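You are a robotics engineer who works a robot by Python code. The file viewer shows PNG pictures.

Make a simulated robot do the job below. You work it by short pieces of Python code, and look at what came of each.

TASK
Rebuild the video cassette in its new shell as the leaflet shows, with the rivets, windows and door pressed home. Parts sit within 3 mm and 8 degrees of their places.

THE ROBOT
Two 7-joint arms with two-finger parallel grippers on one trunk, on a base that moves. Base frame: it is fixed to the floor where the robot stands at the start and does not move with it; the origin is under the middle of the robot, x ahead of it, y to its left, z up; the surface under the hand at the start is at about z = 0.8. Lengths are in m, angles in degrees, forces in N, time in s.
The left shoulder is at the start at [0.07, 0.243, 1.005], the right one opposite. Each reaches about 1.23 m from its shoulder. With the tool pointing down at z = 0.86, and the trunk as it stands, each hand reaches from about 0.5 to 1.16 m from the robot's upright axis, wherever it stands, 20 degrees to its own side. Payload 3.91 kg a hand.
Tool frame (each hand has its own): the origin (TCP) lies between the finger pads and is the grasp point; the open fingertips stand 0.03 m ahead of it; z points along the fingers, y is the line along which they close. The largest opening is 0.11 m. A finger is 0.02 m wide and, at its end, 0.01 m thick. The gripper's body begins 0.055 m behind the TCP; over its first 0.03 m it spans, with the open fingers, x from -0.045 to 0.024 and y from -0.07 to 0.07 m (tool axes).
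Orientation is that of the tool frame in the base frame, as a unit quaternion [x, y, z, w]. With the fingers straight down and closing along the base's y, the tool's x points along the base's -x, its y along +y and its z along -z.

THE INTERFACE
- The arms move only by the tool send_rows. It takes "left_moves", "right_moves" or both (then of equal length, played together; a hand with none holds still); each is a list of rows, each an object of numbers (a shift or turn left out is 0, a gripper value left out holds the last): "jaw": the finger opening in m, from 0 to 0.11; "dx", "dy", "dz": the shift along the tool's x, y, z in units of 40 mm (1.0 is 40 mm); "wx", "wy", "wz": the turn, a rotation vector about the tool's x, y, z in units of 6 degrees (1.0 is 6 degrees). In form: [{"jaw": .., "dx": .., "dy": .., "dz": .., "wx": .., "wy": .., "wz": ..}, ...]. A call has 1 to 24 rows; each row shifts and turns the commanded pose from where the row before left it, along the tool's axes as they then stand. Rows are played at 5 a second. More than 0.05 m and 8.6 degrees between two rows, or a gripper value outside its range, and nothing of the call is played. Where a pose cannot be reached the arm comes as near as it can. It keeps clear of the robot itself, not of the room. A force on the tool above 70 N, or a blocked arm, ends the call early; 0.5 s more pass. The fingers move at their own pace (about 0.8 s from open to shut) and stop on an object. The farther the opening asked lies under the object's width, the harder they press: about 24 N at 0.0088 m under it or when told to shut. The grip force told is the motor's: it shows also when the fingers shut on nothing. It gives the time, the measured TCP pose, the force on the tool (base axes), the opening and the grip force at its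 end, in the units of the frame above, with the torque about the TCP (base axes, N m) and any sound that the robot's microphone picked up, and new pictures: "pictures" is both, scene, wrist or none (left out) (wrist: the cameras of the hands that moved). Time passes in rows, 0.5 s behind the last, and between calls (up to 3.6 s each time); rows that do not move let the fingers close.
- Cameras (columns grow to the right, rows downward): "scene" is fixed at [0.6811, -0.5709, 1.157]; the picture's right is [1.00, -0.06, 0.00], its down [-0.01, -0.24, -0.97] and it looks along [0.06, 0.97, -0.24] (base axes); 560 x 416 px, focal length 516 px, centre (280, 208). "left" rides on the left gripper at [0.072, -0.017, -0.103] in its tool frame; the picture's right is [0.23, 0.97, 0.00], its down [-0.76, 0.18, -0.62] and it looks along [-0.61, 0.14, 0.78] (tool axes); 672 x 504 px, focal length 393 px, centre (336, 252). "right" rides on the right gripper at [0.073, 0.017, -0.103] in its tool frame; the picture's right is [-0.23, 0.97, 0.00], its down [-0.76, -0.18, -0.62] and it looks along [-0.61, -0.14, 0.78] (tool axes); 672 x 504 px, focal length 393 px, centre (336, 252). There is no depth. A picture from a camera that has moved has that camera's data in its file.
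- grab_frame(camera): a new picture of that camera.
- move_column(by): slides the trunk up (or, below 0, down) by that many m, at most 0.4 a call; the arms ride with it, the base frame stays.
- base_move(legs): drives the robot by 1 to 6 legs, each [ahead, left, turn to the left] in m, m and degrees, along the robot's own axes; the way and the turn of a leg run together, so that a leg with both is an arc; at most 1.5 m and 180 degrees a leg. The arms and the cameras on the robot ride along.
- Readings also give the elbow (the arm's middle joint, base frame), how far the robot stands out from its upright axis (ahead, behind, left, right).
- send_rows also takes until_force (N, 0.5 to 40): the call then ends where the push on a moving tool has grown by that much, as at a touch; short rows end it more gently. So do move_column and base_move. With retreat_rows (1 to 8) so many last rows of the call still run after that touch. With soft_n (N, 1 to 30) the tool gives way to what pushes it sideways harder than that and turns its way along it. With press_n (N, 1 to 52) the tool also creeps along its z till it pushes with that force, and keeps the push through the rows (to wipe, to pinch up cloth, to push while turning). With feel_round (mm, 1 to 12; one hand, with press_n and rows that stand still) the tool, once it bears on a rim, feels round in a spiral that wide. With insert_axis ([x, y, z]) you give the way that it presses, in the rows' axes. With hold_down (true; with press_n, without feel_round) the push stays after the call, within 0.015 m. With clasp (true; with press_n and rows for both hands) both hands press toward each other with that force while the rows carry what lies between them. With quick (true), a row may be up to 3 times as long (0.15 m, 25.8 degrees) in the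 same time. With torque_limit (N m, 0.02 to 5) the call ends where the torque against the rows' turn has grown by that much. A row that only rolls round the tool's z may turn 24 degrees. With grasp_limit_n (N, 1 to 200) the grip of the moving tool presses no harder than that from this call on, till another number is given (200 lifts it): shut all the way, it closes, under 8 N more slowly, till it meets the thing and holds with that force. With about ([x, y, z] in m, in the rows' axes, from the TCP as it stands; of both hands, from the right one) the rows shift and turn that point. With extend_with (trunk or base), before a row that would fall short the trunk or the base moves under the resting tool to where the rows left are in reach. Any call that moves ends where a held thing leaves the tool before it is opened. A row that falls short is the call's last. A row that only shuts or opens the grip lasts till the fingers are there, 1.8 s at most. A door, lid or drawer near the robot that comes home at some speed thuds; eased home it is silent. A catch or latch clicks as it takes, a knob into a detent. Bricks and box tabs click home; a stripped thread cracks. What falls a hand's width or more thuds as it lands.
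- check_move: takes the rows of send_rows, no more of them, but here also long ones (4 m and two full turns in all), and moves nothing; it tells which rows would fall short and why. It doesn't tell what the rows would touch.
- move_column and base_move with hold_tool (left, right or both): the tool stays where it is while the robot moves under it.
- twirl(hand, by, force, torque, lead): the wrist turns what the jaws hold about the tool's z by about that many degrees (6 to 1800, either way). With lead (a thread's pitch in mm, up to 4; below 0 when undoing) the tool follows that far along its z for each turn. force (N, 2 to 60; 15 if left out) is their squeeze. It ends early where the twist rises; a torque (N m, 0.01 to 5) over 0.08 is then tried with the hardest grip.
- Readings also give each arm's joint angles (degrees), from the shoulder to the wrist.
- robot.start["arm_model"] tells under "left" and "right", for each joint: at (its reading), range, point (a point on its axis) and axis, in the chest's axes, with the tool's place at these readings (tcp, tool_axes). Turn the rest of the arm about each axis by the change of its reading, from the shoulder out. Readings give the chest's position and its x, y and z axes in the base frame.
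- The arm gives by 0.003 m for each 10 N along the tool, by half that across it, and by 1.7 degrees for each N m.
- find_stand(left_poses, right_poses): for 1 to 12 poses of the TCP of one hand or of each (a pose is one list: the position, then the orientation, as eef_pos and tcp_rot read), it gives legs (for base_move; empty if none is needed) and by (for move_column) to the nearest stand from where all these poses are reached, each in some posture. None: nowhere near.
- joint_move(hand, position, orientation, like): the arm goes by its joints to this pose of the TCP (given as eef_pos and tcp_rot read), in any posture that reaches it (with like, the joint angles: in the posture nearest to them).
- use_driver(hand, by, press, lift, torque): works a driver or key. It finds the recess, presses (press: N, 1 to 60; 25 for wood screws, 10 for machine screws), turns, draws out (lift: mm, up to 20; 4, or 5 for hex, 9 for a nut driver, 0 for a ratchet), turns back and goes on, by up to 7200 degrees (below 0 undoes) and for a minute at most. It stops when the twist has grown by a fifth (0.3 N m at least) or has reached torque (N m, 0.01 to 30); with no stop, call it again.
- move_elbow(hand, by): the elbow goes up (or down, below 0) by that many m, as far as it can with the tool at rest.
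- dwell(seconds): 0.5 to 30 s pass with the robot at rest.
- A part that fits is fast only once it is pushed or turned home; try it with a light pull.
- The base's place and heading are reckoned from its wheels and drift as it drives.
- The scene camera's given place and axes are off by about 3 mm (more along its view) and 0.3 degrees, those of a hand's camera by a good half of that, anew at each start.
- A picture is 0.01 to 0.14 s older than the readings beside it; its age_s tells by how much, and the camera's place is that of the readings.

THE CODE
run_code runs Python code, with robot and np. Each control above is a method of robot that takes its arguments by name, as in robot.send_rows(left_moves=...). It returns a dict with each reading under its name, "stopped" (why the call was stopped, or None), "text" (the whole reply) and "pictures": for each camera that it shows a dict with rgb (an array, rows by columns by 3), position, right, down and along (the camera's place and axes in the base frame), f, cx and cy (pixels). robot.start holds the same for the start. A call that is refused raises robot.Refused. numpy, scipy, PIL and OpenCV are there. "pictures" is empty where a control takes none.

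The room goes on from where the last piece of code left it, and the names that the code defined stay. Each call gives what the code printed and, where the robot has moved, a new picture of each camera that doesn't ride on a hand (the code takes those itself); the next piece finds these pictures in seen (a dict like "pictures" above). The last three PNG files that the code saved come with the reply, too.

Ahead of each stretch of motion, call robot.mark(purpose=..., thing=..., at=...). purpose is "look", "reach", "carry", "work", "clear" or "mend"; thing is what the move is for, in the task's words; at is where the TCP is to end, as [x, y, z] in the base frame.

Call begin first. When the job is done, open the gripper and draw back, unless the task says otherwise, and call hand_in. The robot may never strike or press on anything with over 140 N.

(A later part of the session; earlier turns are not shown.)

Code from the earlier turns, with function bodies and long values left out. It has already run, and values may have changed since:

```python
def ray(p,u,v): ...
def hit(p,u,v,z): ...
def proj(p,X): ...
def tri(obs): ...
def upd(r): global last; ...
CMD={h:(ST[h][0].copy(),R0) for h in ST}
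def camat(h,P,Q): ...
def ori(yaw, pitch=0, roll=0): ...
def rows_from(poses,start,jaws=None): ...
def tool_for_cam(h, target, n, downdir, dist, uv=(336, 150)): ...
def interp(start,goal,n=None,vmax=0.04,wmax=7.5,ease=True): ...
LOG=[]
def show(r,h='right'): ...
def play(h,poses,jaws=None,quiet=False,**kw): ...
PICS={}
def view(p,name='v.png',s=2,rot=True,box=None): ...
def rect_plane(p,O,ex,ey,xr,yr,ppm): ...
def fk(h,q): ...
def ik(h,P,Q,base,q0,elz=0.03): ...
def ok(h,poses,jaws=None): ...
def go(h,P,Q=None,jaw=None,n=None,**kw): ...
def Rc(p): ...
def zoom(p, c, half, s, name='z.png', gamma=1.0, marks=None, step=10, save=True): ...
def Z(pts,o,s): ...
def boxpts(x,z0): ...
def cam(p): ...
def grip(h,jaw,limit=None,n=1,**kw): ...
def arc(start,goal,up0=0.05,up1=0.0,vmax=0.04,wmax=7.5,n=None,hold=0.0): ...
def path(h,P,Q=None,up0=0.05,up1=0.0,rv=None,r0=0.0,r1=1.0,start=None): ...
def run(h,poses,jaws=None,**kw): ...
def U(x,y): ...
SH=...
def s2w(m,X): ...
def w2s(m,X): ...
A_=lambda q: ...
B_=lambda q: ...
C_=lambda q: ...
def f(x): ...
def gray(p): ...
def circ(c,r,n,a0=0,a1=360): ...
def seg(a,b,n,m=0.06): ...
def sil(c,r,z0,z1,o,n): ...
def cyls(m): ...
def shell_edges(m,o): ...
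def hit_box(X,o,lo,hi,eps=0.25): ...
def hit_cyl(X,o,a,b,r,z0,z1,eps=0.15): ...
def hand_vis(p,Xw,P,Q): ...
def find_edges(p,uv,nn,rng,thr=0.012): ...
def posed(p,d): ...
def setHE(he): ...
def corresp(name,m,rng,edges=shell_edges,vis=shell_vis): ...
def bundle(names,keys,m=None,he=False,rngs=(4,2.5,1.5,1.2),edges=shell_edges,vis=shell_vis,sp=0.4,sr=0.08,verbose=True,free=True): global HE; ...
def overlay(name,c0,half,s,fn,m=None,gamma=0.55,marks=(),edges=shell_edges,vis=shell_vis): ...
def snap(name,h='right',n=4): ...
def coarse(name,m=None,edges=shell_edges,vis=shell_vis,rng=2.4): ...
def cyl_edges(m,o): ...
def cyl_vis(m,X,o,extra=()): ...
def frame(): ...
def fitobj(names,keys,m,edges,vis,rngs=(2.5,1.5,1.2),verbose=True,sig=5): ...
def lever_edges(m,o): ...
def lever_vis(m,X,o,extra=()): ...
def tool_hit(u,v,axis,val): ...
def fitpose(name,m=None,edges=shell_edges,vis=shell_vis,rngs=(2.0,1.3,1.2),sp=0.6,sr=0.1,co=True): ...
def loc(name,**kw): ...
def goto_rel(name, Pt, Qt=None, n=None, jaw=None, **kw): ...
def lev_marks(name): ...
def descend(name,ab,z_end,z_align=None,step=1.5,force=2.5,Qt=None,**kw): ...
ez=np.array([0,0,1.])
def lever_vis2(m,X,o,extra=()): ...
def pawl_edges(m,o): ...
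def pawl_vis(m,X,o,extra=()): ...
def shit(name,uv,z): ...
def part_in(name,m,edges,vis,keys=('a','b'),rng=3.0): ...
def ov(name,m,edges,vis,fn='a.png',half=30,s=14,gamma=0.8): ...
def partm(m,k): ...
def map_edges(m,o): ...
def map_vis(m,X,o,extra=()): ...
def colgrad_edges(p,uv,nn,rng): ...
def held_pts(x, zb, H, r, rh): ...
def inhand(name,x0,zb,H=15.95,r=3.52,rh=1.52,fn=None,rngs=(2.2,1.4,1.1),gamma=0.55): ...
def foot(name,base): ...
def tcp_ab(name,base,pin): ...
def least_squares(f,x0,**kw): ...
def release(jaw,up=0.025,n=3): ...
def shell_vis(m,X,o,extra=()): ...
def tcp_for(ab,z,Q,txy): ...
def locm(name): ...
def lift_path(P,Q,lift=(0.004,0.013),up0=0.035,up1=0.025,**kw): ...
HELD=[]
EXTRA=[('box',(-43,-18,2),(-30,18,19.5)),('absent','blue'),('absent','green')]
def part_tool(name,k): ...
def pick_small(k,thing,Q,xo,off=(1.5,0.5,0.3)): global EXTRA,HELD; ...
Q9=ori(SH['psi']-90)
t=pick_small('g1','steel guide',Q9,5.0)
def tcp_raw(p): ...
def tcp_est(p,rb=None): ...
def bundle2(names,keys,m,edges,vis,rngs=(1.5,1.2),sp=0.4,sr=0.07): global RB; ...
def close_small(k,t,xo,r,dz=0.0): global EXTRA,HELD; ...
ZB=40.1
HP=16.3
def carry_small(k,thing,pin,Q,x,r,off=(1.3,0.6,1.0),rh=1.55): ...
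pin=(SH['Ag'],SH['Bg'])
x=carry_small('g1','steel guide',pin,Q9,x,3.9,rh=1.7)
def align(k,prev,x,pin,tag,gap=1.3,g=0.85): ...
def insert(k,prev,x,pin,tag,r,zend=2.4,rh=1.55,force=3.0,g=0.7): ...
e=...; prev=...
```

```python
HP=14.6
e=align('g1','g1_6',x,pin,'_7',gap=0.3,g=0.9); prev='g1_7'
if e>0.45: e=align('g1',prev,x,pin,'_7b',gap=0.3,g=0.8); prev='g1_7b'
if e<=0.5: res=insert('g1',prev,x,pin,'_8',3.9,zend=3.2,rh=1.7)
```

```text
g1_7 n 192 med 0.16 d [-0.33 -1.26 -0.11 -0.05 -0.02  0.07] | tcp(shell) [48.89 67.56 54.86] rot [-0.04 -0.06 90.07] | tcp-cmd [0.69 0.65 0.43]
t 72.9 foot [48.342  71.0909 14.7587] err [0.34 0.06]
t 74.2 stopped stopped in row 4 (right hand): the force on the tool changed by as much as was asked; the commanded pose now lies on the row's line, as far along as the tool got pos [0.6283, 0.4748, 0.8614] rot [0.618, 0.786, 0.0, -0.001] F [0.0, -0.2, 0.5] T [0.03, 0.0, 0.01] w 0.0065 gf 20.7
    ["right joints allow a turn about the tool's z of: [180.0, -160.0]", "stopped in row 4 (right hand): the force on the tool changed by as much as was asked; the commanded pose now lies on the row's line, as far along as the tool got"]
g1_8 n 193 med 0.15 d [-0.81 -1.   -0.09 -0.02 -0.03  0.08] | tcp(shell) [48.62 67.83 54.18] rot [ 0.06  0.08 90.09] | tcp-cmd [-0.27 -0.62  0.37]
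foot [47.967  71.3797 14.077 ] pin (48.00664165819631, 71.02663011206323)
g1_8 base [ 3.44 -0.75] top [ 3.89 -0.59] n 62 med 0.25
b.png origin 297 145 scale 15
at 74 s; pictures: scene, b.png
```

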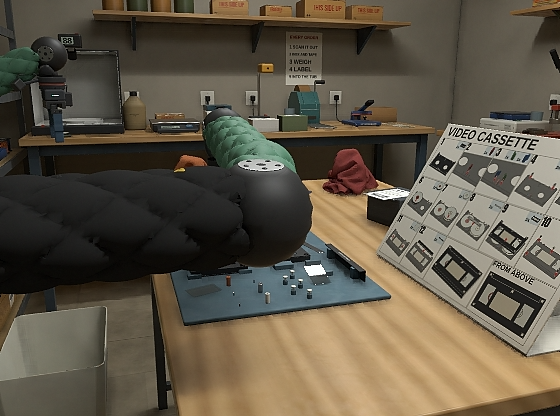

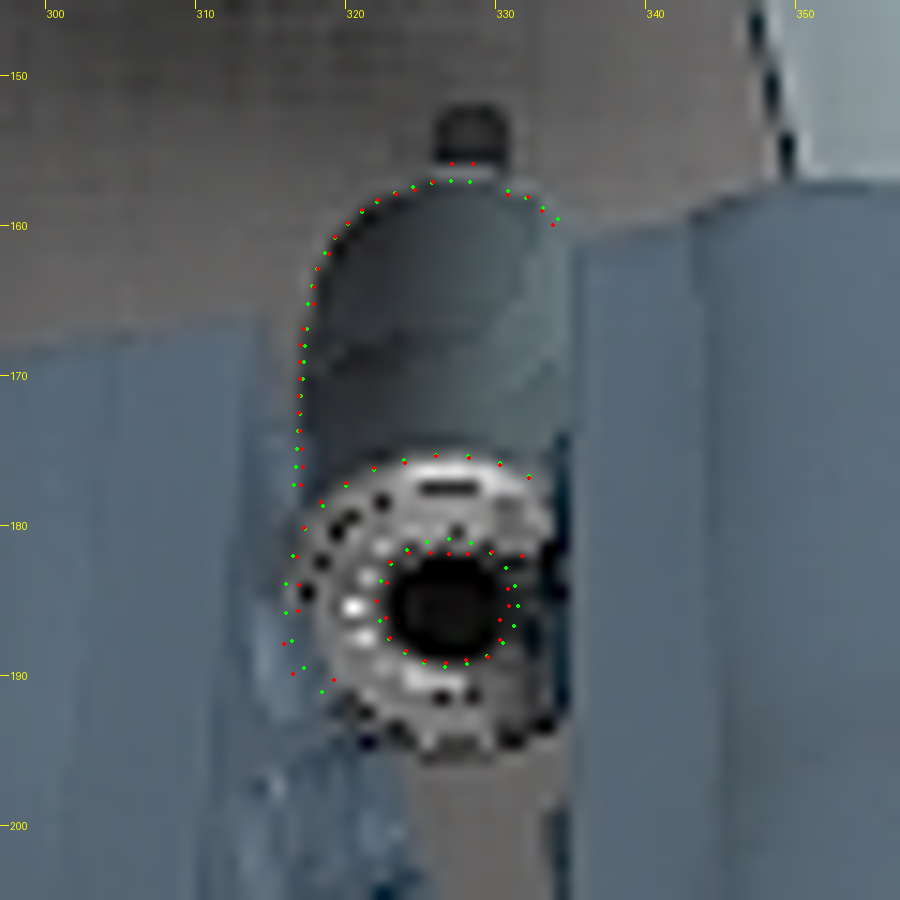

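```python
for r_ in (3.9,3.75):
    for n,zb in [('g1_2',42.0),('g1_4',39.5),('g1_8',39.5)]:
        print(r_,end=' '); xx=inhand(n,[3.9,-0.5,4.1,-0.5],zb,r=r_,rh=1.65)
print(foot('g1_8',(xx[0],xx[1],39.5)),foot('g1_8',(xx[2],xx[3],39.5)),pin)
for n in ['g1_1','g1_2']:
    m=partm(SH,'g1'); fitobj([n],['a','b','r','H','rh'],m,cyl_edges,cyl_vis)
def pin_marks(name,pin):
    c=cam(PICS[name]); return [(proj(c,s2w(SH,[(pin[0],pin[1],z) for z in (2.4,14,15,16)])),(255,255,0))]
overlay('g1_4',(333,148),16,28,'a.png',vis=shell_vis,marks=pin_marks('g1_4',pin))
overlay('gr4',(578,42),(30,32),14,'b.png',vis=shell_vis,marks=pin_marks('gr4',(SH['Ag'],-SH['Bg']))+pin_marks('gr4',(SH['Ao'],-SH['Bo'])))
```

```text
3.9 g1_2 base [ 4.55 -0.19] top [ 4.91 -0.18] n 87 med 0.18
3.9 g1_4 base [ 3.8  -0.49] top [ 4.22 -0.57] n 63 med 0.18
3.9 g1_8 base [ 3.71 -0.63] top [ 4.21 -0.54] n 62 med 0.18
3.75 g1_2 base [ 4.74 -0.23] top [ 5.01 -0.2 ] n 88 med 0.25
3.75 g1_4 base [ 3.92 -0.66] top [ 4.29 -0.52] n 63 med 0.19
3.75 g1_8 base [ 3.88 -0.71] top [ 4.29 -0.51] n 62 med 0.23
[47.8507 71.7179 14.6773] [48.0511 72.1351 14.677 ] (48.00664165819631, 71.02663011206323)
{'a': 55.0, 'b': -145.13, 'r': 3.78, 'H': 15.3, 'rh': 1.8} [(85, np.float64(0.28))]
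{'a': 55.02, 'b': -145.0, 'r': 3.74, 'H': 15.29, 'rh': 1.83} [(85, np.float64(0.27))]
a.png origin 317 132 scale 28
b.png origin 548 10 scale 14
at 74 s; pictures: a.png, b.png
```

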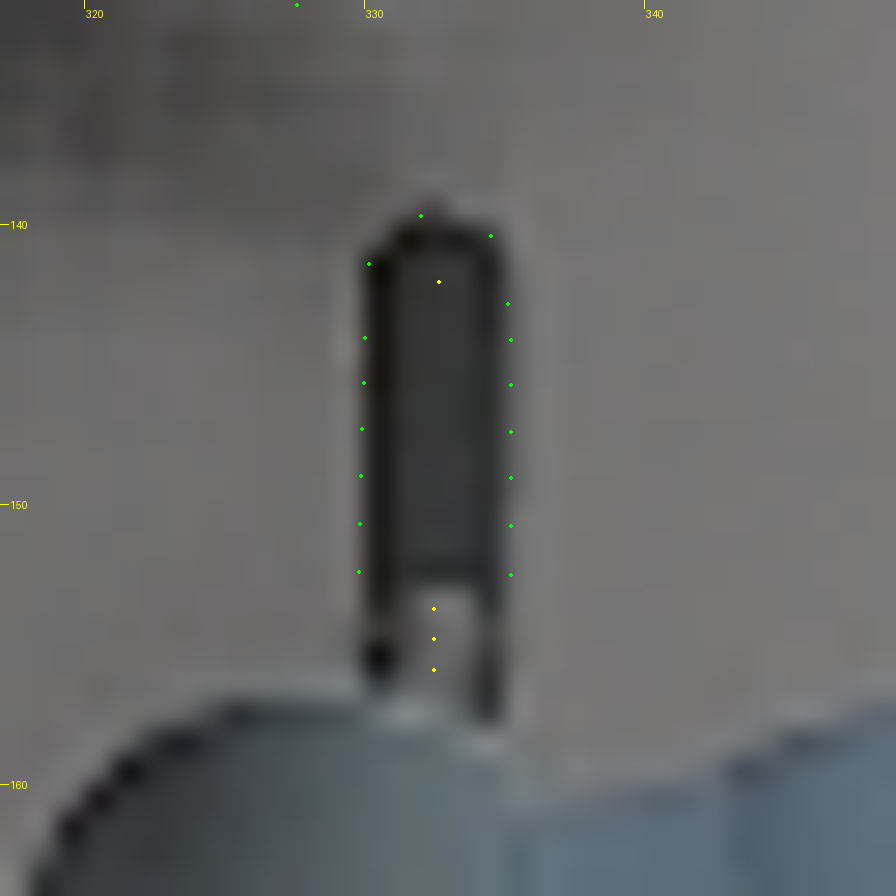

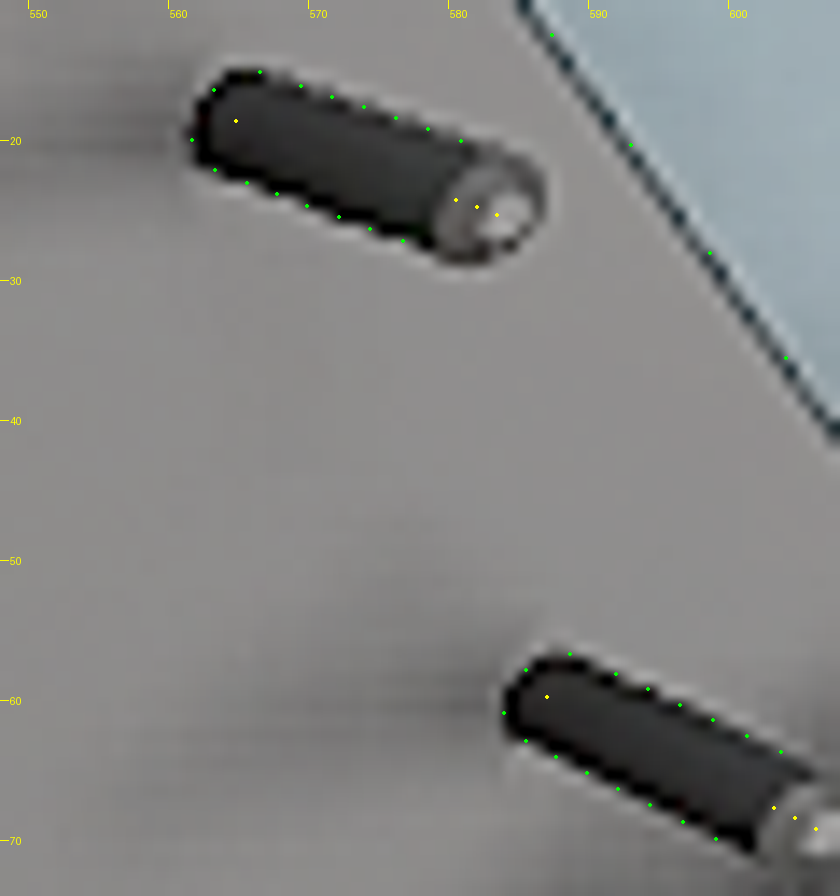

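```python
ZB=39.5; HP=16.0; x=np.array([3.85,-0.62,4.25,-0.53])
res=insert('g1','g1_8',x,pin,'_9',3.8,zend=3.2,rh=1.7,force=6,g=0.9)
```

```text
t 76.3 stopped None pos [0.6275, 0.4726, 0.8504] rot [0.618, 0.786, 0.001, 0.0] F [0.1, 0.5, 0.1] T [0.01, 0.03, 0.02] w 0.0065 gf 20.0
    ["right joints allow a turn about the tool's z of: [180.0, -160.0]"]
g1_9 n 195 med 0.16 d [ 0.04 -0.96  0.33 -0.04 -0.01  0.03] | tcp(shell) [48.13 66.39 43.41] rot [ 0.   0.  90.1] | tcp-cmd [-0.6  -1.57  1.08]
foot [47.511  70.2428  3.914 ] pin (48.00664165819631, 71.02663011206323)
g1_9 base [ 3.77 -0.46] top [ 4.29 -0.49] n 59 med 0.2
b.png origin 297 145 scale 15
at 76 s; pictures: scene, b.png
```

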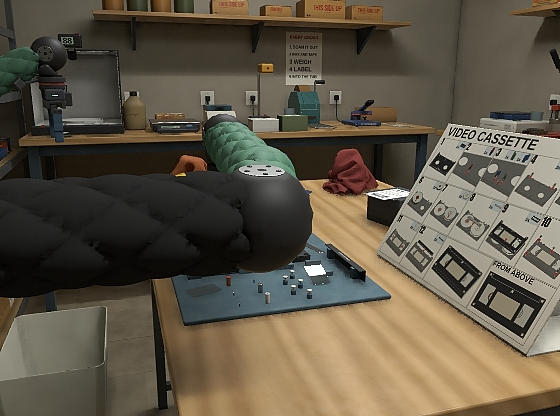

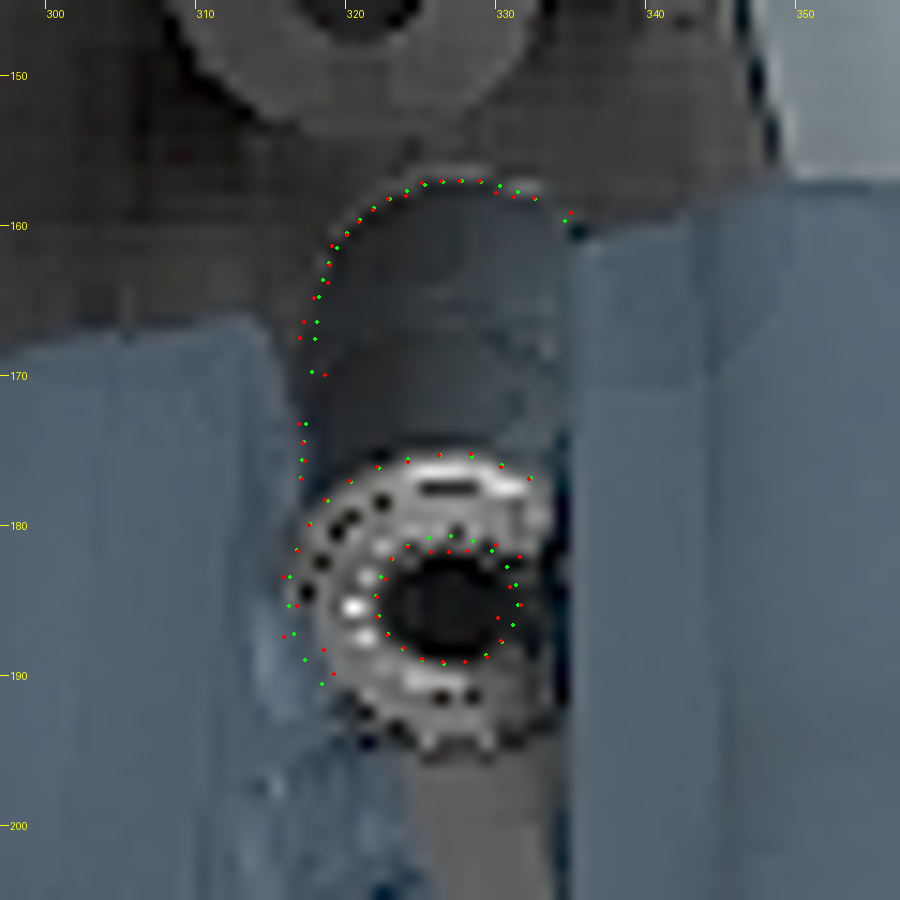

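```python
robot.mark(purpose='clear',thing='steel guide',at=(CMD['right'][0]+ez*0.016).tolist())
r=release(0.015,0.016,n=2)
HELD=[]; EXTRA=EXTRA+[('cyl',48,71,4.6,2,19)]
loc('g1_10',vis=shell_vis)
m=dict(partm(SH,'g1'),a=48,b=71,zb=2.3,r=3.76,H=15.3,rh=1.8); fitobj(['g1_10'],['a','b'],m,cyl_edges,cyl_vis); ov('g1_10',m,cyl_edges,cyl_vis,'c.png',gamma=0.6)
t=pick_small('g2','steel guide',Q9,1.0,off=(0.3,-0.3,0.8))
```

```text
t 77.8 stopped None pos [0.6289, 0.473, 0.8665] rot [0.618, 0.786, 0.0, 0.0] F [0.1, 0.0, -1.3] T [0.01, 0.0, 0.0] w 0.0153 gf 0.1
    ["right joints allow a turn about the tool's z of: [170.0, -170.0]"]
g1_10 n 199 med 0.18 d [-0.95 -1.17 -0.47 -0.01  0.02  0.02] | tcp(shell) [47.66 66.01 58.5 ] rot [ 0.1  -0.   90.13] | tcp-cmd [-0.97 -2.05  0.17]
{'a': 48.12, 'b': 71.31} [(82, np.float64(0.19))]
c.png origin 300 122 scale 14
g2_1 n 148 med 0.25 d [ 0.53 -0.02  0.46  0.03  0.05  0.08] | tcp(shell) [  55.09 -191.15   52.81] rot [ 0.06  0.14 90.07] | tcp-cmd [ 0.71 -2.43  0.61]
in tool [ 3.12   -0.0307 53.2607]
g2_2 n 155 med 0.24 d [ 0.12 -1.05  1.27  0.02  0.08  0.08] | tcp(shell) [  56.11 -188.79   41.55] rot [ 0.07  0.14 90.1 ] | tcp-cmd [ 1.56 -2.03  1.95]
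in tool [ 0.7699 -1.0739 42.0045]
a.png origin 296 140 scale 13
at 81 s; pictures: scene, c.png, a.png
```

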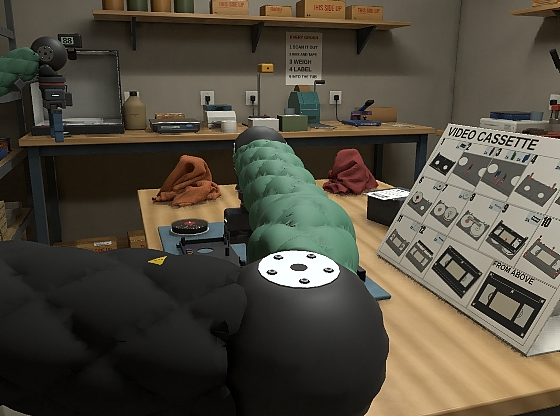

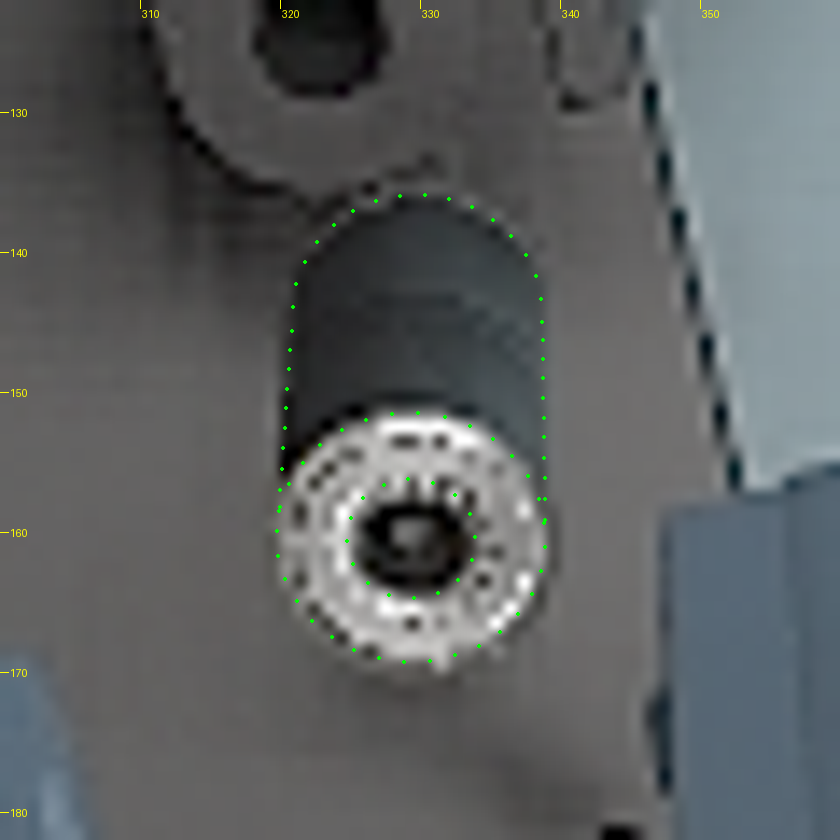

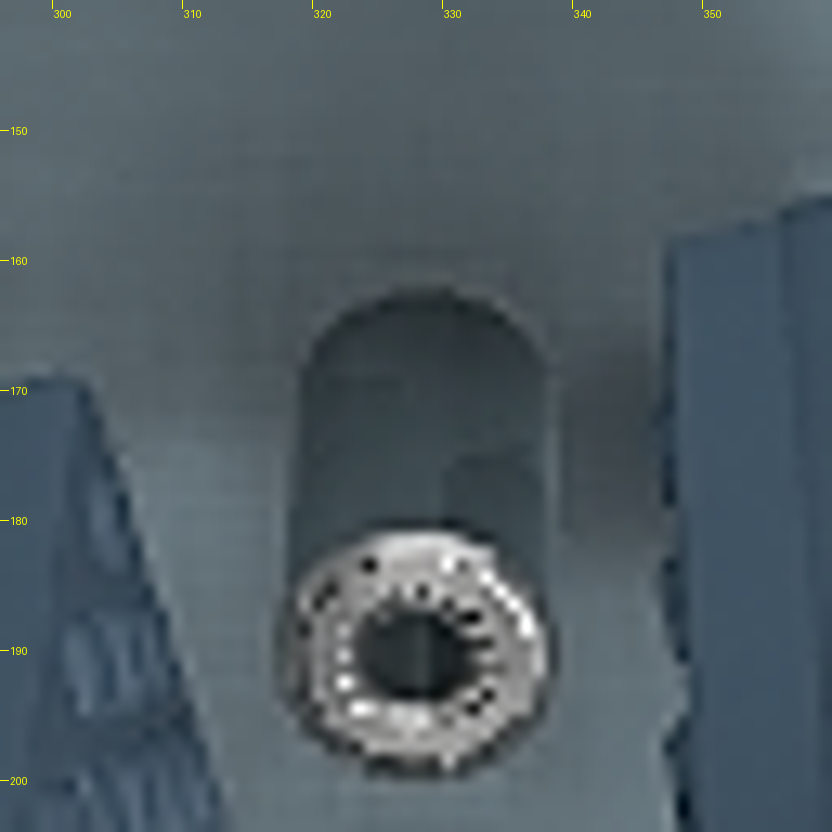

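```python
SH.update(gr=3.76,gH=15.3,grh=1.8)
def partm(m,k):
    g=k in('g1','g2'); return dict(frame(),a=m[k+'_a'],b=m[k+'_b'],zb=m['pzb'],H=m['gH'] if g else m['pH'],r=m['gr'] if g else m['pr'],rh=m['grh'] if g else m['prh'])
for n in ['g1_1','g1_2','g2_1','g2_2']: fitpose(n,edges=map_edges,vis=map_vis)
t=part_tool('g2_2','g2'); print(t)
def close_small(k,t,xo,r,H,rh,dz=0.0):
    global EXTRA,HELD
    Pc,Qc=CMD['right']; d=np.array([0,0.7*(t[1]+0.25),dz])
    if abs(d[1])<0.2: d[1]=0
    n=2 if np.abs(d).max()>0.3 else 1
    play('right',[(Pc+Qc.apply(d/1000),Qc)]*n,[None,0.0][-n:],grasp_limit_n=15)
    EXTRA=EXTRA+[('absent',k)]; HELD=[((xo-5,-5,23),(xo+5,5,43))]
    locm(k+'_3'); p=PICS[k+'_3']; ZB=w2s(SH,p['pose'][0])[0][2]+0.2-0.4*p['d'][2]
    x=inhand(k+'_3',[t[0],-0.3,t[0],-0.3],ZB,r=r,rh=rh,H=H,fn='b.png',gamma=0.7); print('ZB',ZB)
    return x,ZB
x,ZB=close_small('g2',t,1.0,3.76,15.3,1.8,dz=0.5)
```

```text
g1_1 n 261 med 0.26 d [-0.64  0.94 -0.01  0.07  0.1  -0.09] | tcp(shell) [  56.46 -150.35   54.62] rot [-0.21  0.09 90.1 ] | tcp-cmd [1.69 0.35 1.86]
g1_2 n 246 med 0.31 d [-0.07 -0.27  1.08  0.06  0.03  0.03] | tcp(shell) [  54.95 -149.63   41.96] rot [-0.2  -0.14 90.  ] | tcp-cmd [1.42 0.67 2.29]
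g2_1 n 145 med 0.23 d [ 0.43 -0.05  0.26  0.01  0.03  0.1 ] | tcp(shell) [  54.99 -191.15   52.6 ] rot [ 0.07  0.11 90.06] | tcp-cmd [ 0.61 -2.46  0.4 ]
g2_2 n 155 med 0.19 d [ 0.05 -1.06  1.08  0.    0.06  0.12] | tcp(shell) [  56.04 -188.78   41.36] rot [ 0.08  0.12 90.07] | tcp-cmd [ 1.49 -2.04  1.76]
[ 0.7808 -1.0111 41.8144]
t 81.8 stopped None pos [0.6941, 0.2277, 0.8462] rot [0.618, 0.786, 0.001, -0.002] F [2.2, 1.0, 0.4] T [0.03, -0.06, 0.01] w 0.0061 gf 22.9
    ["right joints allow a turn about the tool's z of: [180.0, -160.0]"]
g2_3 n 76 med 0.18 d [ 0.28 -1.39  0.13 -0.03  0.01  0.03] | tcp(shell) [  54.49 -188.51   39.46] rot [-0.15  0.26 90.11] | tcp-cmd [ 0.43 -2.01  0.36]
g2_3 base [ 0.01 -0.21] top [-0.02 -0.29] n 48 med 0.19
b.png origin 301 153 scale 15
ZB 39.61158506064038
at 82 s; pictures: scene, b.png
```

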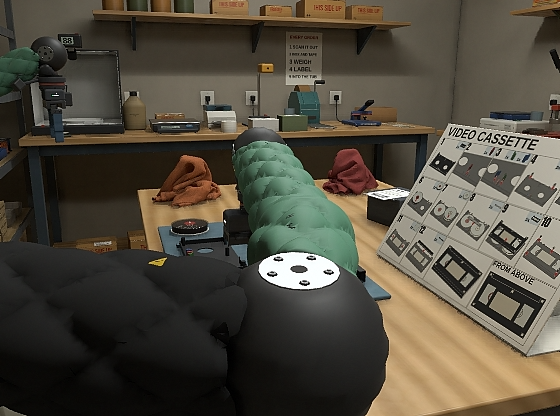

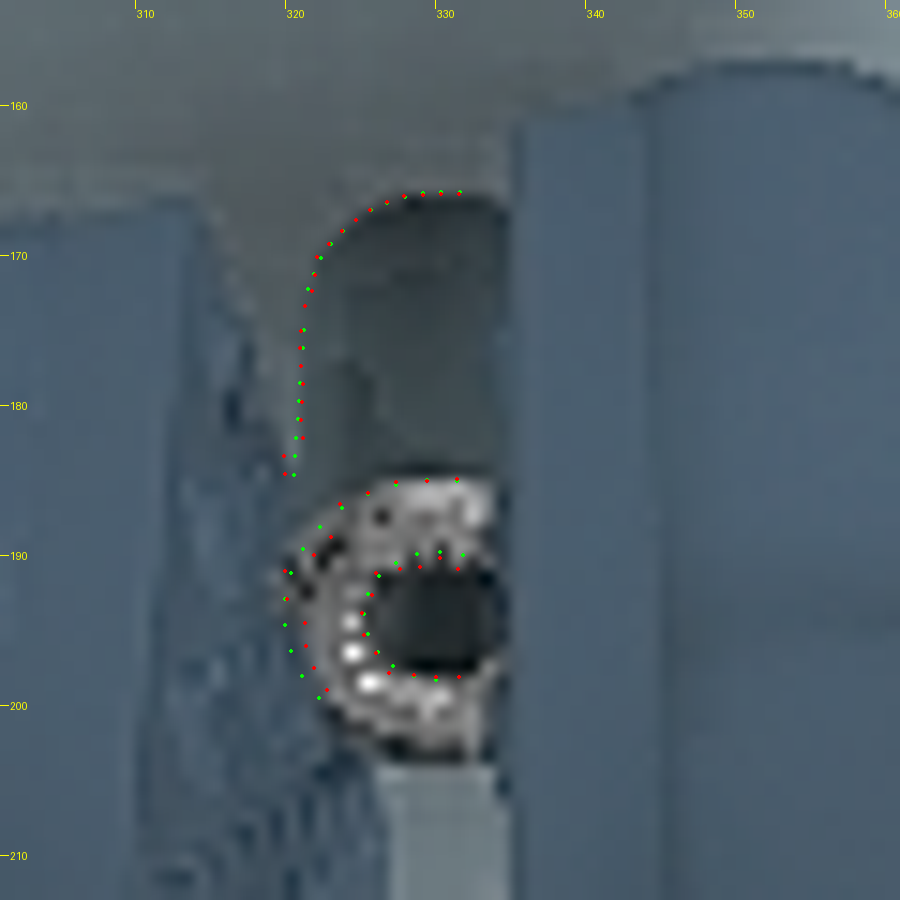

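```python
def carry_small(k,thing,pin,Q,x,r,H,rh,off):
    base=(x[0],x[1],ZB)
    robot.mark(purpose='carry',thing=thing,at=tcp_for(pin,2.3+ZB,Q,base).tolist())
    poses=lift_path(tcp_for(pin,HP+5+ZB,Q,base)-np.array(off)/1000,Q,up1=0.02); poses.append(poses[-1])
    print([round(w2s(SH,q[0])[0][2]-ZB) for q in poses])
    run('right',poses,quiet=True)
    loc(k+'_4',vis=shell_vis)
    x=inhand(k+'_4',x,ZB,r=r,rh=rh,H=H,fn='c.png',gamma=0.6); base=(x[0],x[1],ZB); print('foot',foot(k+'_4',base),pin)
    return x
def align(k,prev,x,pin,tag,gap=1.0,g=0.85):
    base=(x[0],x[1],ZB); ab=tcp_ab(prev,base,pin); p=PICS[prev]; cur=w2s(SH,p['pose'][0])[0]; ab=cur[:2]+g*(ab-cur[:2])
    Pn=p['cmd'][0]+s2w(SH,[ab[0],ab[1],HP+gap+ZB])[0]-p['pose'][0]
    poses=interp(CMD['right'],(Pn,CMD['right'][1]),3); play('right',poses+poses[-1:],quiet=True)
    loc(k+tag,vis=shell_vis); e=foot(k+tag,base)[:2]-pin; print('t',last['time'],'foot',foot(k+tag,base),'err',e.round(2)); return np.linalg.norm(e)
def insert(k,prev,x,pin,tag,r,H,rh,zend=2.4,force=6.0,g=0.8):
    base=(x[0],x[1],ZB); ab=tcp_ab(prev,base,pin); cur=w2s(SH,PICS[prev]['pose'][0])[0]; ab=cur[:2]+g*(ab-cur[:2])
    res=descend(prev,ab,zend+ZB,z_align=cur[2]-0.2,step=1.6,force=force)
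    loc(k+tag,vis=shell_vis); print('foot',foot(k+tag,base),'pin',pin)
    inhand(k+tag,x,ZB,r=r,rh=rh,H=H,fn='b.png',gamma=0.6); return res
pin=(SH['Ag'],-SH['Bg'])
x=carry_small('g2','steel guide',pin,Q9,x,3.76,15.3,1.8,off=(0.2,-2.0,0.8))
e=align('g2','g2_4',x,pin,'_5'); prev='g2_5'
if e>0.7: e=align('g2',prev,x,pin,'_5b',g=0.7); prev='g2_5b'
if e<=0.7: res=insert('g2',prev,x,pin,'_6',3.76,15.3,1.8,zend=4.2)
```

```text
[3, 12, 38, 42, 38, 20, 20]
g2_4 n 197 med 0.14 d [-0.69 -0.64 -0.64 -0.01 -0.04  0.05] | tcp(shell) [ 47.61 -71.12  59.91] rot [-0.01  0.18 90.21] | tcp-cmd [-0.37 -2.23  0.09]
g2_4 base [-0.02 -0.32] top [-0.04 -0.14] n 46 med 0.18
c.png origin 301 153 scale 15
foot [ 47.2243 -71.0592  20.295 ] (48.00664165819631, -71.02663011206323)
g2_5 n 195 med 0.16 d [ 0.41 -1.08  0.11  0.01 -0.02  0.05] | tcp(shell) [ 47.86 -71.41  56.82] rot [-0.15  0.22 90.13] | tcp-cmd [-0.71 -2.63  0.3 ]
t 84.3 foot [ 47.5144 -71.2668  17.2105] err [-0.49 -0.24]
t 86.0 stopped stopped in row 6 (right hand): the force on the tool changed by as much as was asked; the commanded pose now lies on the row's line, as far along as the tool got pos [0.6604, 0.3401, 0.861] rot [0.618, 0.787, 0.0, -0.002] F [-2.4, -0.8, -1.1] T [-0.06, 0.07, -0.01] w 0.006 gf 23.6
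    ["right joints allow a turn about the tool's z of: [170.0, -160.0]", "stopped in row 6 (right hand): the force on the tool changed by as much as was asked; the commanded pose now lies on the row's line, as far along as the tool got"]
g2_6 n 196 med 0.17 d [-0.16 -1.8   0.39 -0.01 -0.04  0.02] | tcp(shell) [ 48.62 -71.08  54.22] rot [-0.03  0.24 90.04] | tcp-cmd [ 0.31 -0.93  0.82]
foot [ 48.2139 -70.9804  14.611 ] pin (48.00664165819631, -71.02663011206323)
g2_6 base [ 0.29 -0.09] top [-0.02 -0.13] n 48 med 0.31
b.png origin 301 153 scale 15
at 86 s; pictures: scene, c.png, b.png
```

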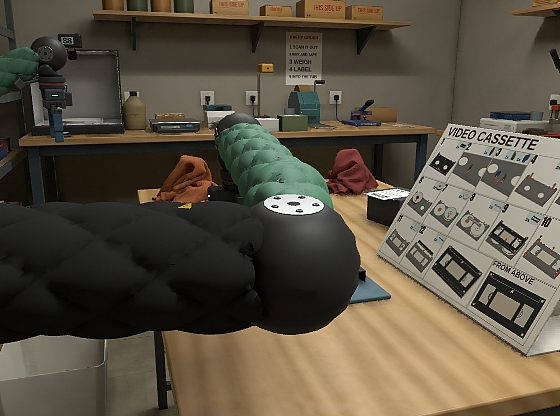

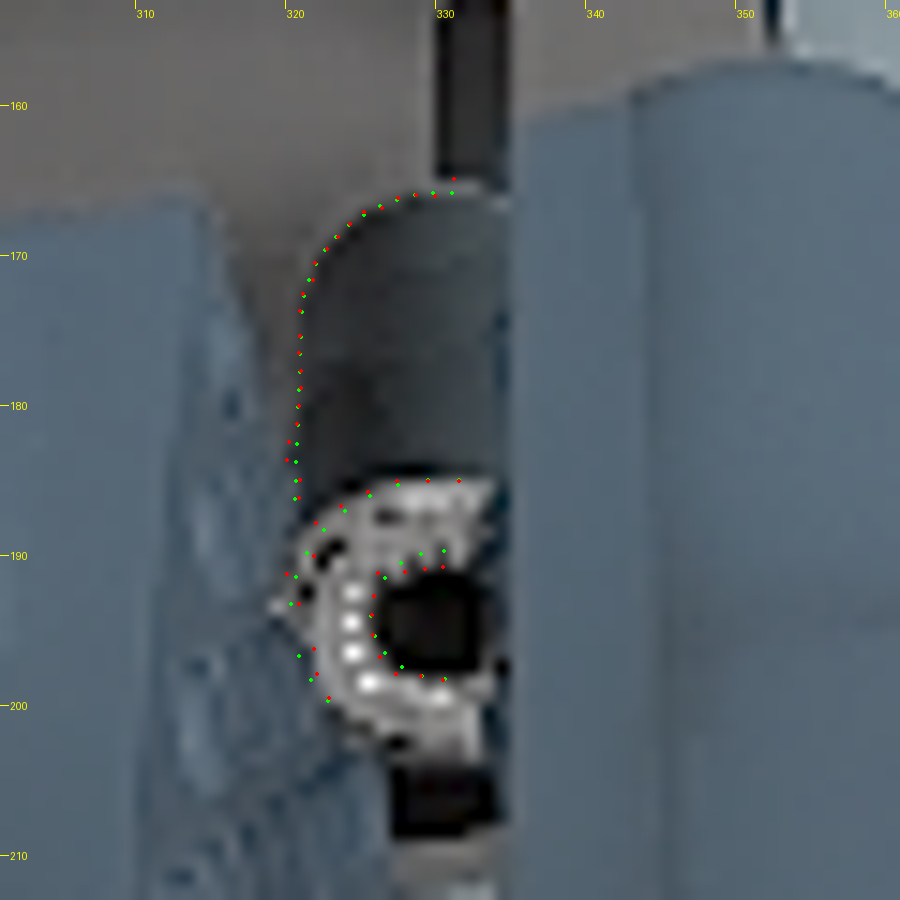

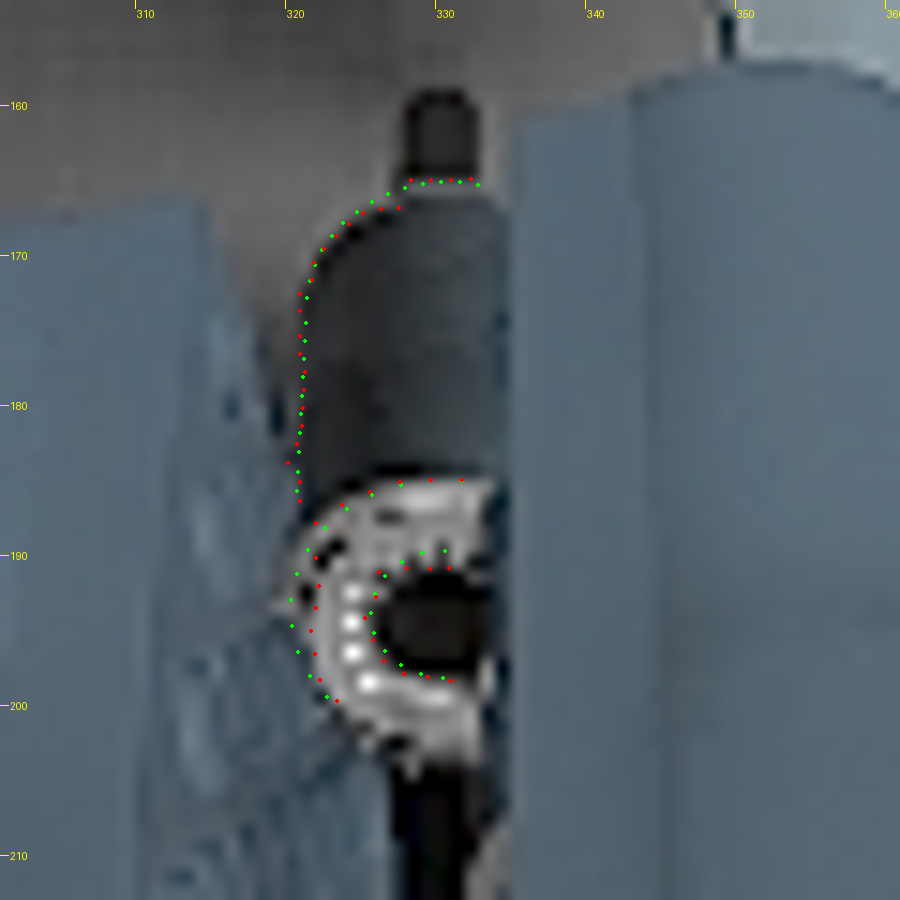

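```python
cur=w2s(SH,PICS['g2_6']['pose'][0])[0]
res=descend('g2_6',(cur[0]-0.65,cur[1]-0.1),4.2+ZB,z_align=cur[2]+0.1,step=1.4,force=6)
loc('g2_7',vis=shell_vis); print('foot',foot('g2_7',(x[0],x[1],ZB)),'pin',pin)
inhand('g2_7',x,ZB,r=3.76,rh=1.8,H=15.3,fn='b.png',gamma=0.6)
```

```text
t 88.2 stopped None pos [0.6601, 0.341, 0.8512] rot [0.618, 0.786, 0.003, 0.002] F [0.3, 0.1, 0.2] T [-0.04, 0.0, 0.01] w 0.006 gf 23.0
    ["right joints allow a turn about the tool's z of: [180.0, -160.0]"]
g2_7 n 193 med 0.18 d [ 0.18 -1.93  0.13 -0.01 -0.05  0.08] | tcp(shell) [ 47.93 -70.73  43.99] rot [-0.17 -0.28 90.05] | tcp-cmd [ 0.17 -0.51  1.  ]
foot [ 47.8183 -70.8048   4.3824] pin (48.00664165819631, -71.02663011206323)
g2_7 base [-0.14 -0.41] top [-0.14  0.06] n 48 med 0.2
b.png origin 301 154 scale 15
at 88 s; pictures: scene, b.png
```

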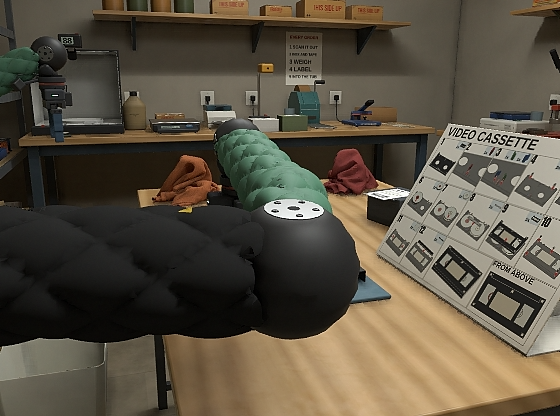

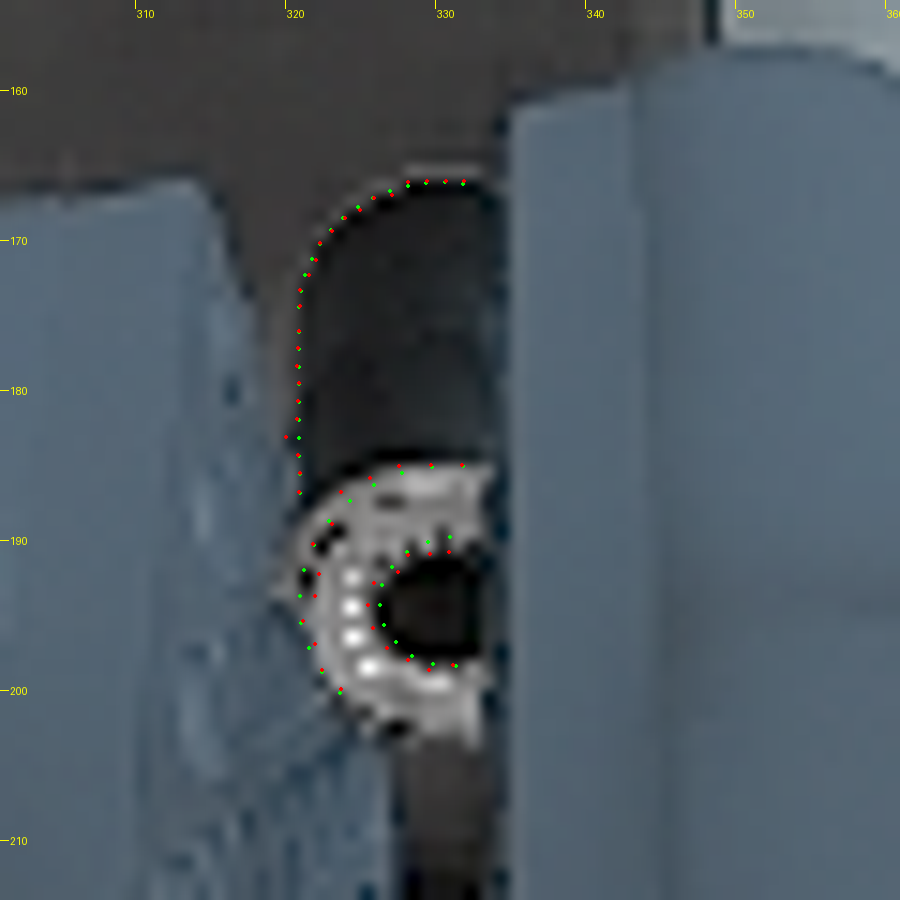

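```python
robot.mark(purpose='clear',thing='steel guide',at=(CMD['right'][0]+ez*0.016).tolist())
r=release(0.015,0.016,n=2)
HELD=[]; EXTRA=EXTRA+[('cyl',48,-71,4.6,2,19)]
loc('g2_10',vis=shell_vis)
m=dict(partm(SH,'g2'),a=48,b=-71,zb=2.3); fitobj(['g2_10'],['a','b'],m,cyl_edges,cyl_vis); ov('g2_10',m,cyl_edges,cyl_vis,'c.png',gamma=0.6)
def pick_small(k,thing,Q,xo,off,zg=40.3):
    ab=(SH[k+'_a'],SH[k+'_b'])
    robot.mark(purpose='reach',thing=thing,at=tcp_for(ab,zg,Q,(xo,-0.25)).tolist())
    poses=path('right',tcp_for(ab,53,Q,(xo,-0.25))-np.array(off)/1000,Q,up0=0.015,up1=0.03); poses.append(poses[-1])
    run('right',poses,jaws=0.015,quiet=True)
    locm(k+'_1'); print('in tool',part_tool(k+'_1',k))
    p=PICS[k+'_1']; Pn=p['cmd'][0]+tcp_for(ab,zg,Q,(xo,-0.25))-p['pose'][0]; Pn[2]=s2w(SH,[0,0,zg-0.6])[0][2]
    poses=interp(CMD['right'],(Pn,CMD['right'][1]),3); play('right',poses+poses[-1:],quiet=True)
    locm(k+'_2'); t=part_tool(k+'_2',k); print('in tool',t)
    zoom(PICS[k+'_2'],(328,172),32,13,'a.png',gamma=0.8)
    return t
t=pick_small('orange','orange roller',Q9,5.0,off=(0.3,-0.5,0.6),zg=40.6)
```

```text
t 89.5 stopped None pos [0.6596, 0.3395, 0.8686] rot [0.617, 0.787, 0.002, 0.003] F [0.8, -0.7, 0.1] T [-0.04, -0.02, 0.01] w 0.0151 gf 0.2
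    ["right joints allow a turn about the tool's z of: [170.0, -160.0]"]
g2_10 n 206 med 0.16 d [ 0.23 -0.7   0.07  0.   -0.01  0.04] | tcp(shell) [ 47.81 -70.62  60.85] rot [-0.13 -0.31 90.05] | tcp-cmd [ 0.02 -0.43  1.85]
{'a': 47.82, 'b': -70.82} [(67, np.float64(0.29))]
c.png origin 301 132 scale 14
orange_1 n 155 med 0.24 d [-0.53 -0.44 -0.27  0.08  0.08  0.13] | tcp(shell) [   8.97 -149.68   54.52] rot [-0.15 -0.29 89.92] | tcp-cmd [-0.96 -0.54  2.12]
in tool [ 4.833   0.7116 54.9709]
orange_2 n 150 med 0.22 d [-0.12 -1.    0.69  0.06  0.06  0.11] | tcp(shell) [  12.15 -150.58   42.4 ] rot [-0.12 -0.23 89.89] | tcp-cmd [ 1.08 -0.7   2.4 ]
in tool [ 5.6903 -2.366  42.8362]
a.png origin 296 140 scale 13
at 92 s; pictures: scene, c.png, a.png
```

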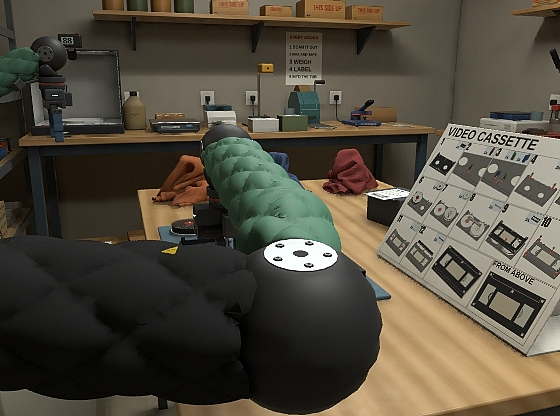

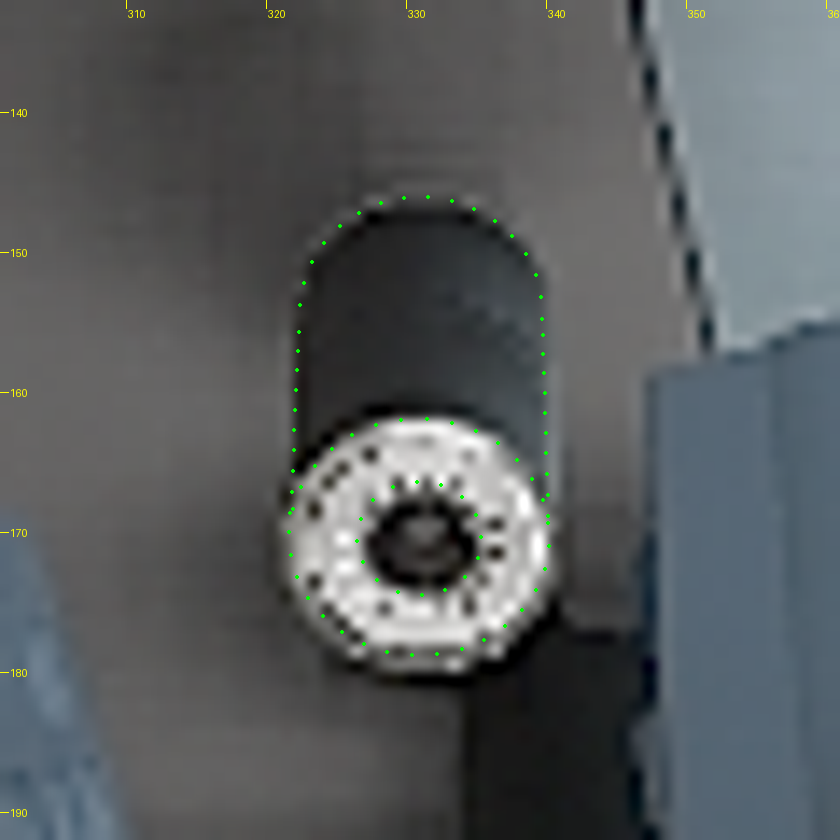

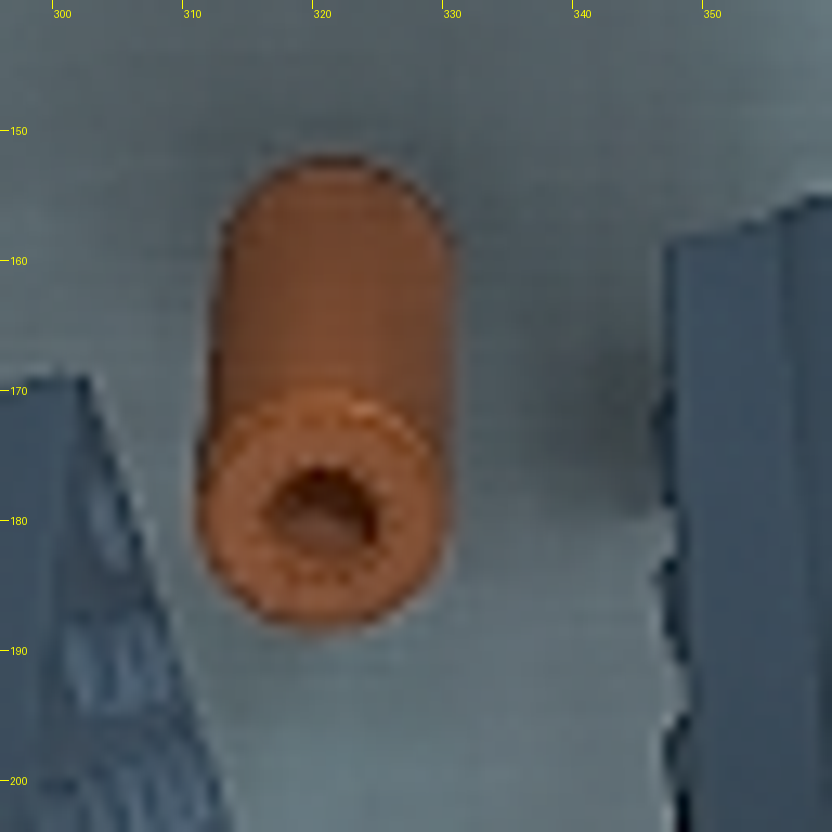

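```python
for t_ in LOG[-8:]:
    print([l for l in t_.split('\n') if l.startswith(('time','chest p','chest a','right_elbow'))])
r=robot.dwell(seconds=0.7); upd(r); print(r['chest position'],r['right_elbow'])
locm('orange_2b'); t=part_tool('orange_2b','orange'); print(t)
```

```text
['time: 83.4', 'right_elbow: [0.7066, -0.1641, 1.0097]', 'chest position: [0.0066, 0.0076, 1.0121]', 'chest axes: [[0.908, 0.419, -0.008], [-0.419, 0.908, -0.0042], [0.0054, 0.0072, 1.0]]']
['time: 84.3', 'right_elbow: [0.7071, -0.165, 1.004]', 'chest position: [0.0064, 0.0074, 1.0121]', 'chest axes: [[0.9077, 0.4195, -0.0076], [-0.4195, 0.9077, -0.004], [0.0052, 0.0069, 1.0]]']
['time: 86.0', 'right_elbow: [0.7073, -0.1633, 1.0061]', 'chest position: [0.0062, 0.0073, 1.012]', 'chest axes: [[0.9077, 0.4195, -0.0075], [-0.4195, 0.9077, -0.0041], [0.0051, 0.0068, 1.0]]']
['time: 88.2', 'right_elbow: [0.7056, -0.1629, 1.0002]', 'chest position: [0.0064, 0.0074, 1.012]', 'chest axes: [[0.9078, 0.4194, -0.0076], [-0.4194, 0.9078, -0.0041], [0.0052, 0.0069, 1.0]]']
['time: 88.8', 'right_elbow: [0.7092, -0.164, 0.9998]', 'chest position: [0.0064, 0.0074, 1.012]', 'chest axes: [[0.9077, 0.4195, -0.0076], [-0.4195, 0.9077, -0.0041], [0.0052, 0.007, 1.0]]']
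['time: 89.5', 'right_elbow: [0.7096, -0.1606, 1.0058]', 'chest position: [0.0063, 0.0074, 1.0045]', 'chest axes: [[0.9078, 0.4194, -0.0074], [-0.4195, 0.9078, -0.0041], [0.005, 0.0068, 1.0]]']
['time: 91.0', 'right_elbow: [0.7072, -0.2466, 0.9942]', 'chest position: [0.0059, 0.0053, 1.0055]', 'chest axes: [[0.9079, 0.4192, -0.0072], [-0.4193, 0.9079, -0.0035], [0.005, 0.0062, 1.0]]']
['time: 91.8', 'right_elbow: [0.7039, -0.2456, 0.9883]', 'chest position: [0.006, 0.0052, 1.0055]', 'chest axes: [[0.9077, 0.4195, -0.0073], [-0.4195, 0.9078, -0.0035], [0.0052, 0.0062, 1.0]]']
[0.006, 0.0053, 1.0055] [0.703, -0.2451, 0.9894]
orange_2b n 138 med 0.28 d [ 0.08 -1.01 -0.03  0.05  0.05  0.12] | tcp(shell) [  12.34 -150.56   41.91] rot [-0.14 -0.25 89.94] | tcp-cmd [ 1.26 -0.64  1.91]
[ 5.671  -2.5816 42.3387]
at 93 s; pictures: scene
```

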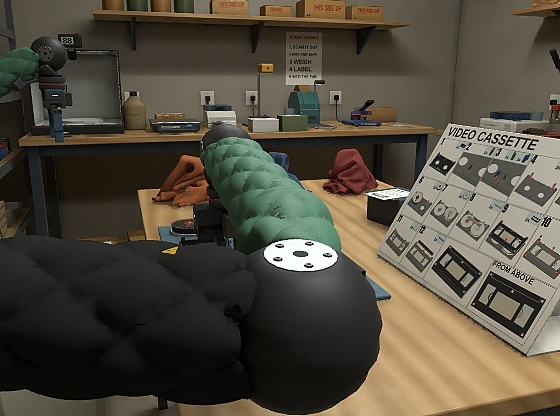

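```python
Pc,Qc=CMD['right']; Pn=Pc+Qc.apply([0.0003,-0.0017,0.001]); play('right',[(Pn,Qc)]*2,quiet=True)
locm('orange_2c'); t=part_tool('orange_2c','orange'); print(t)
if abs(t[1]+0.25)<1.0: x,ZB=close_small('orange',t,5.0,3.53,16.0,1.54,dz=0.0)
```

```text
orange_2c n 147 med 0.3 d [ 0.58 -1.23  1.15  0.05  0.04  0.09] | tcp(shell) [  11.46 -150.16   41.16] rot [-0.16 -0.22 89.97] | tcp-cmd [ 2.03 -0.35  2.16]
[ 5.2489 -1.6865 41.5959]
at 93 s; pictures: scene
```

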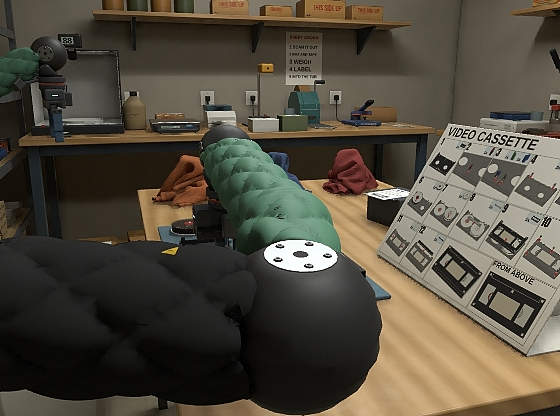

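```python
x,ZB=close_small('orange',t,5.0,3.53,16.0,1.54,dz=0.0)
```

```text
t 94.6 stopped None pos [0.6414, 0.2534, 0.8478] rot [0.618, 0.786, 0.003, 0.001] F [0.2, 0.3, 1.0] T [0.0, 0.02, 0.01] w 0.0057 gf 14.5
    ["right joints allow a turn about the tool's z of: [170.0, -170.0]"]
orange_3 n 82 med 0.18 d [-0.3  -0.91  0.15 -0.    0.01  0.1 ] | tcp(shell) [   9.85 -150.12   40.79] rot [-0.23 -0.17 90.03] | tcp-cmd [ 1.43 -0.45  1.79]
orange_3 base [ 4.57 -0.06] top [ 4.43 -0.37] n 62 med 0.23
b.png origin 298 142 scale 15
ZB 40.925639148476954
at 95 s; pictures: scene, b.png
```

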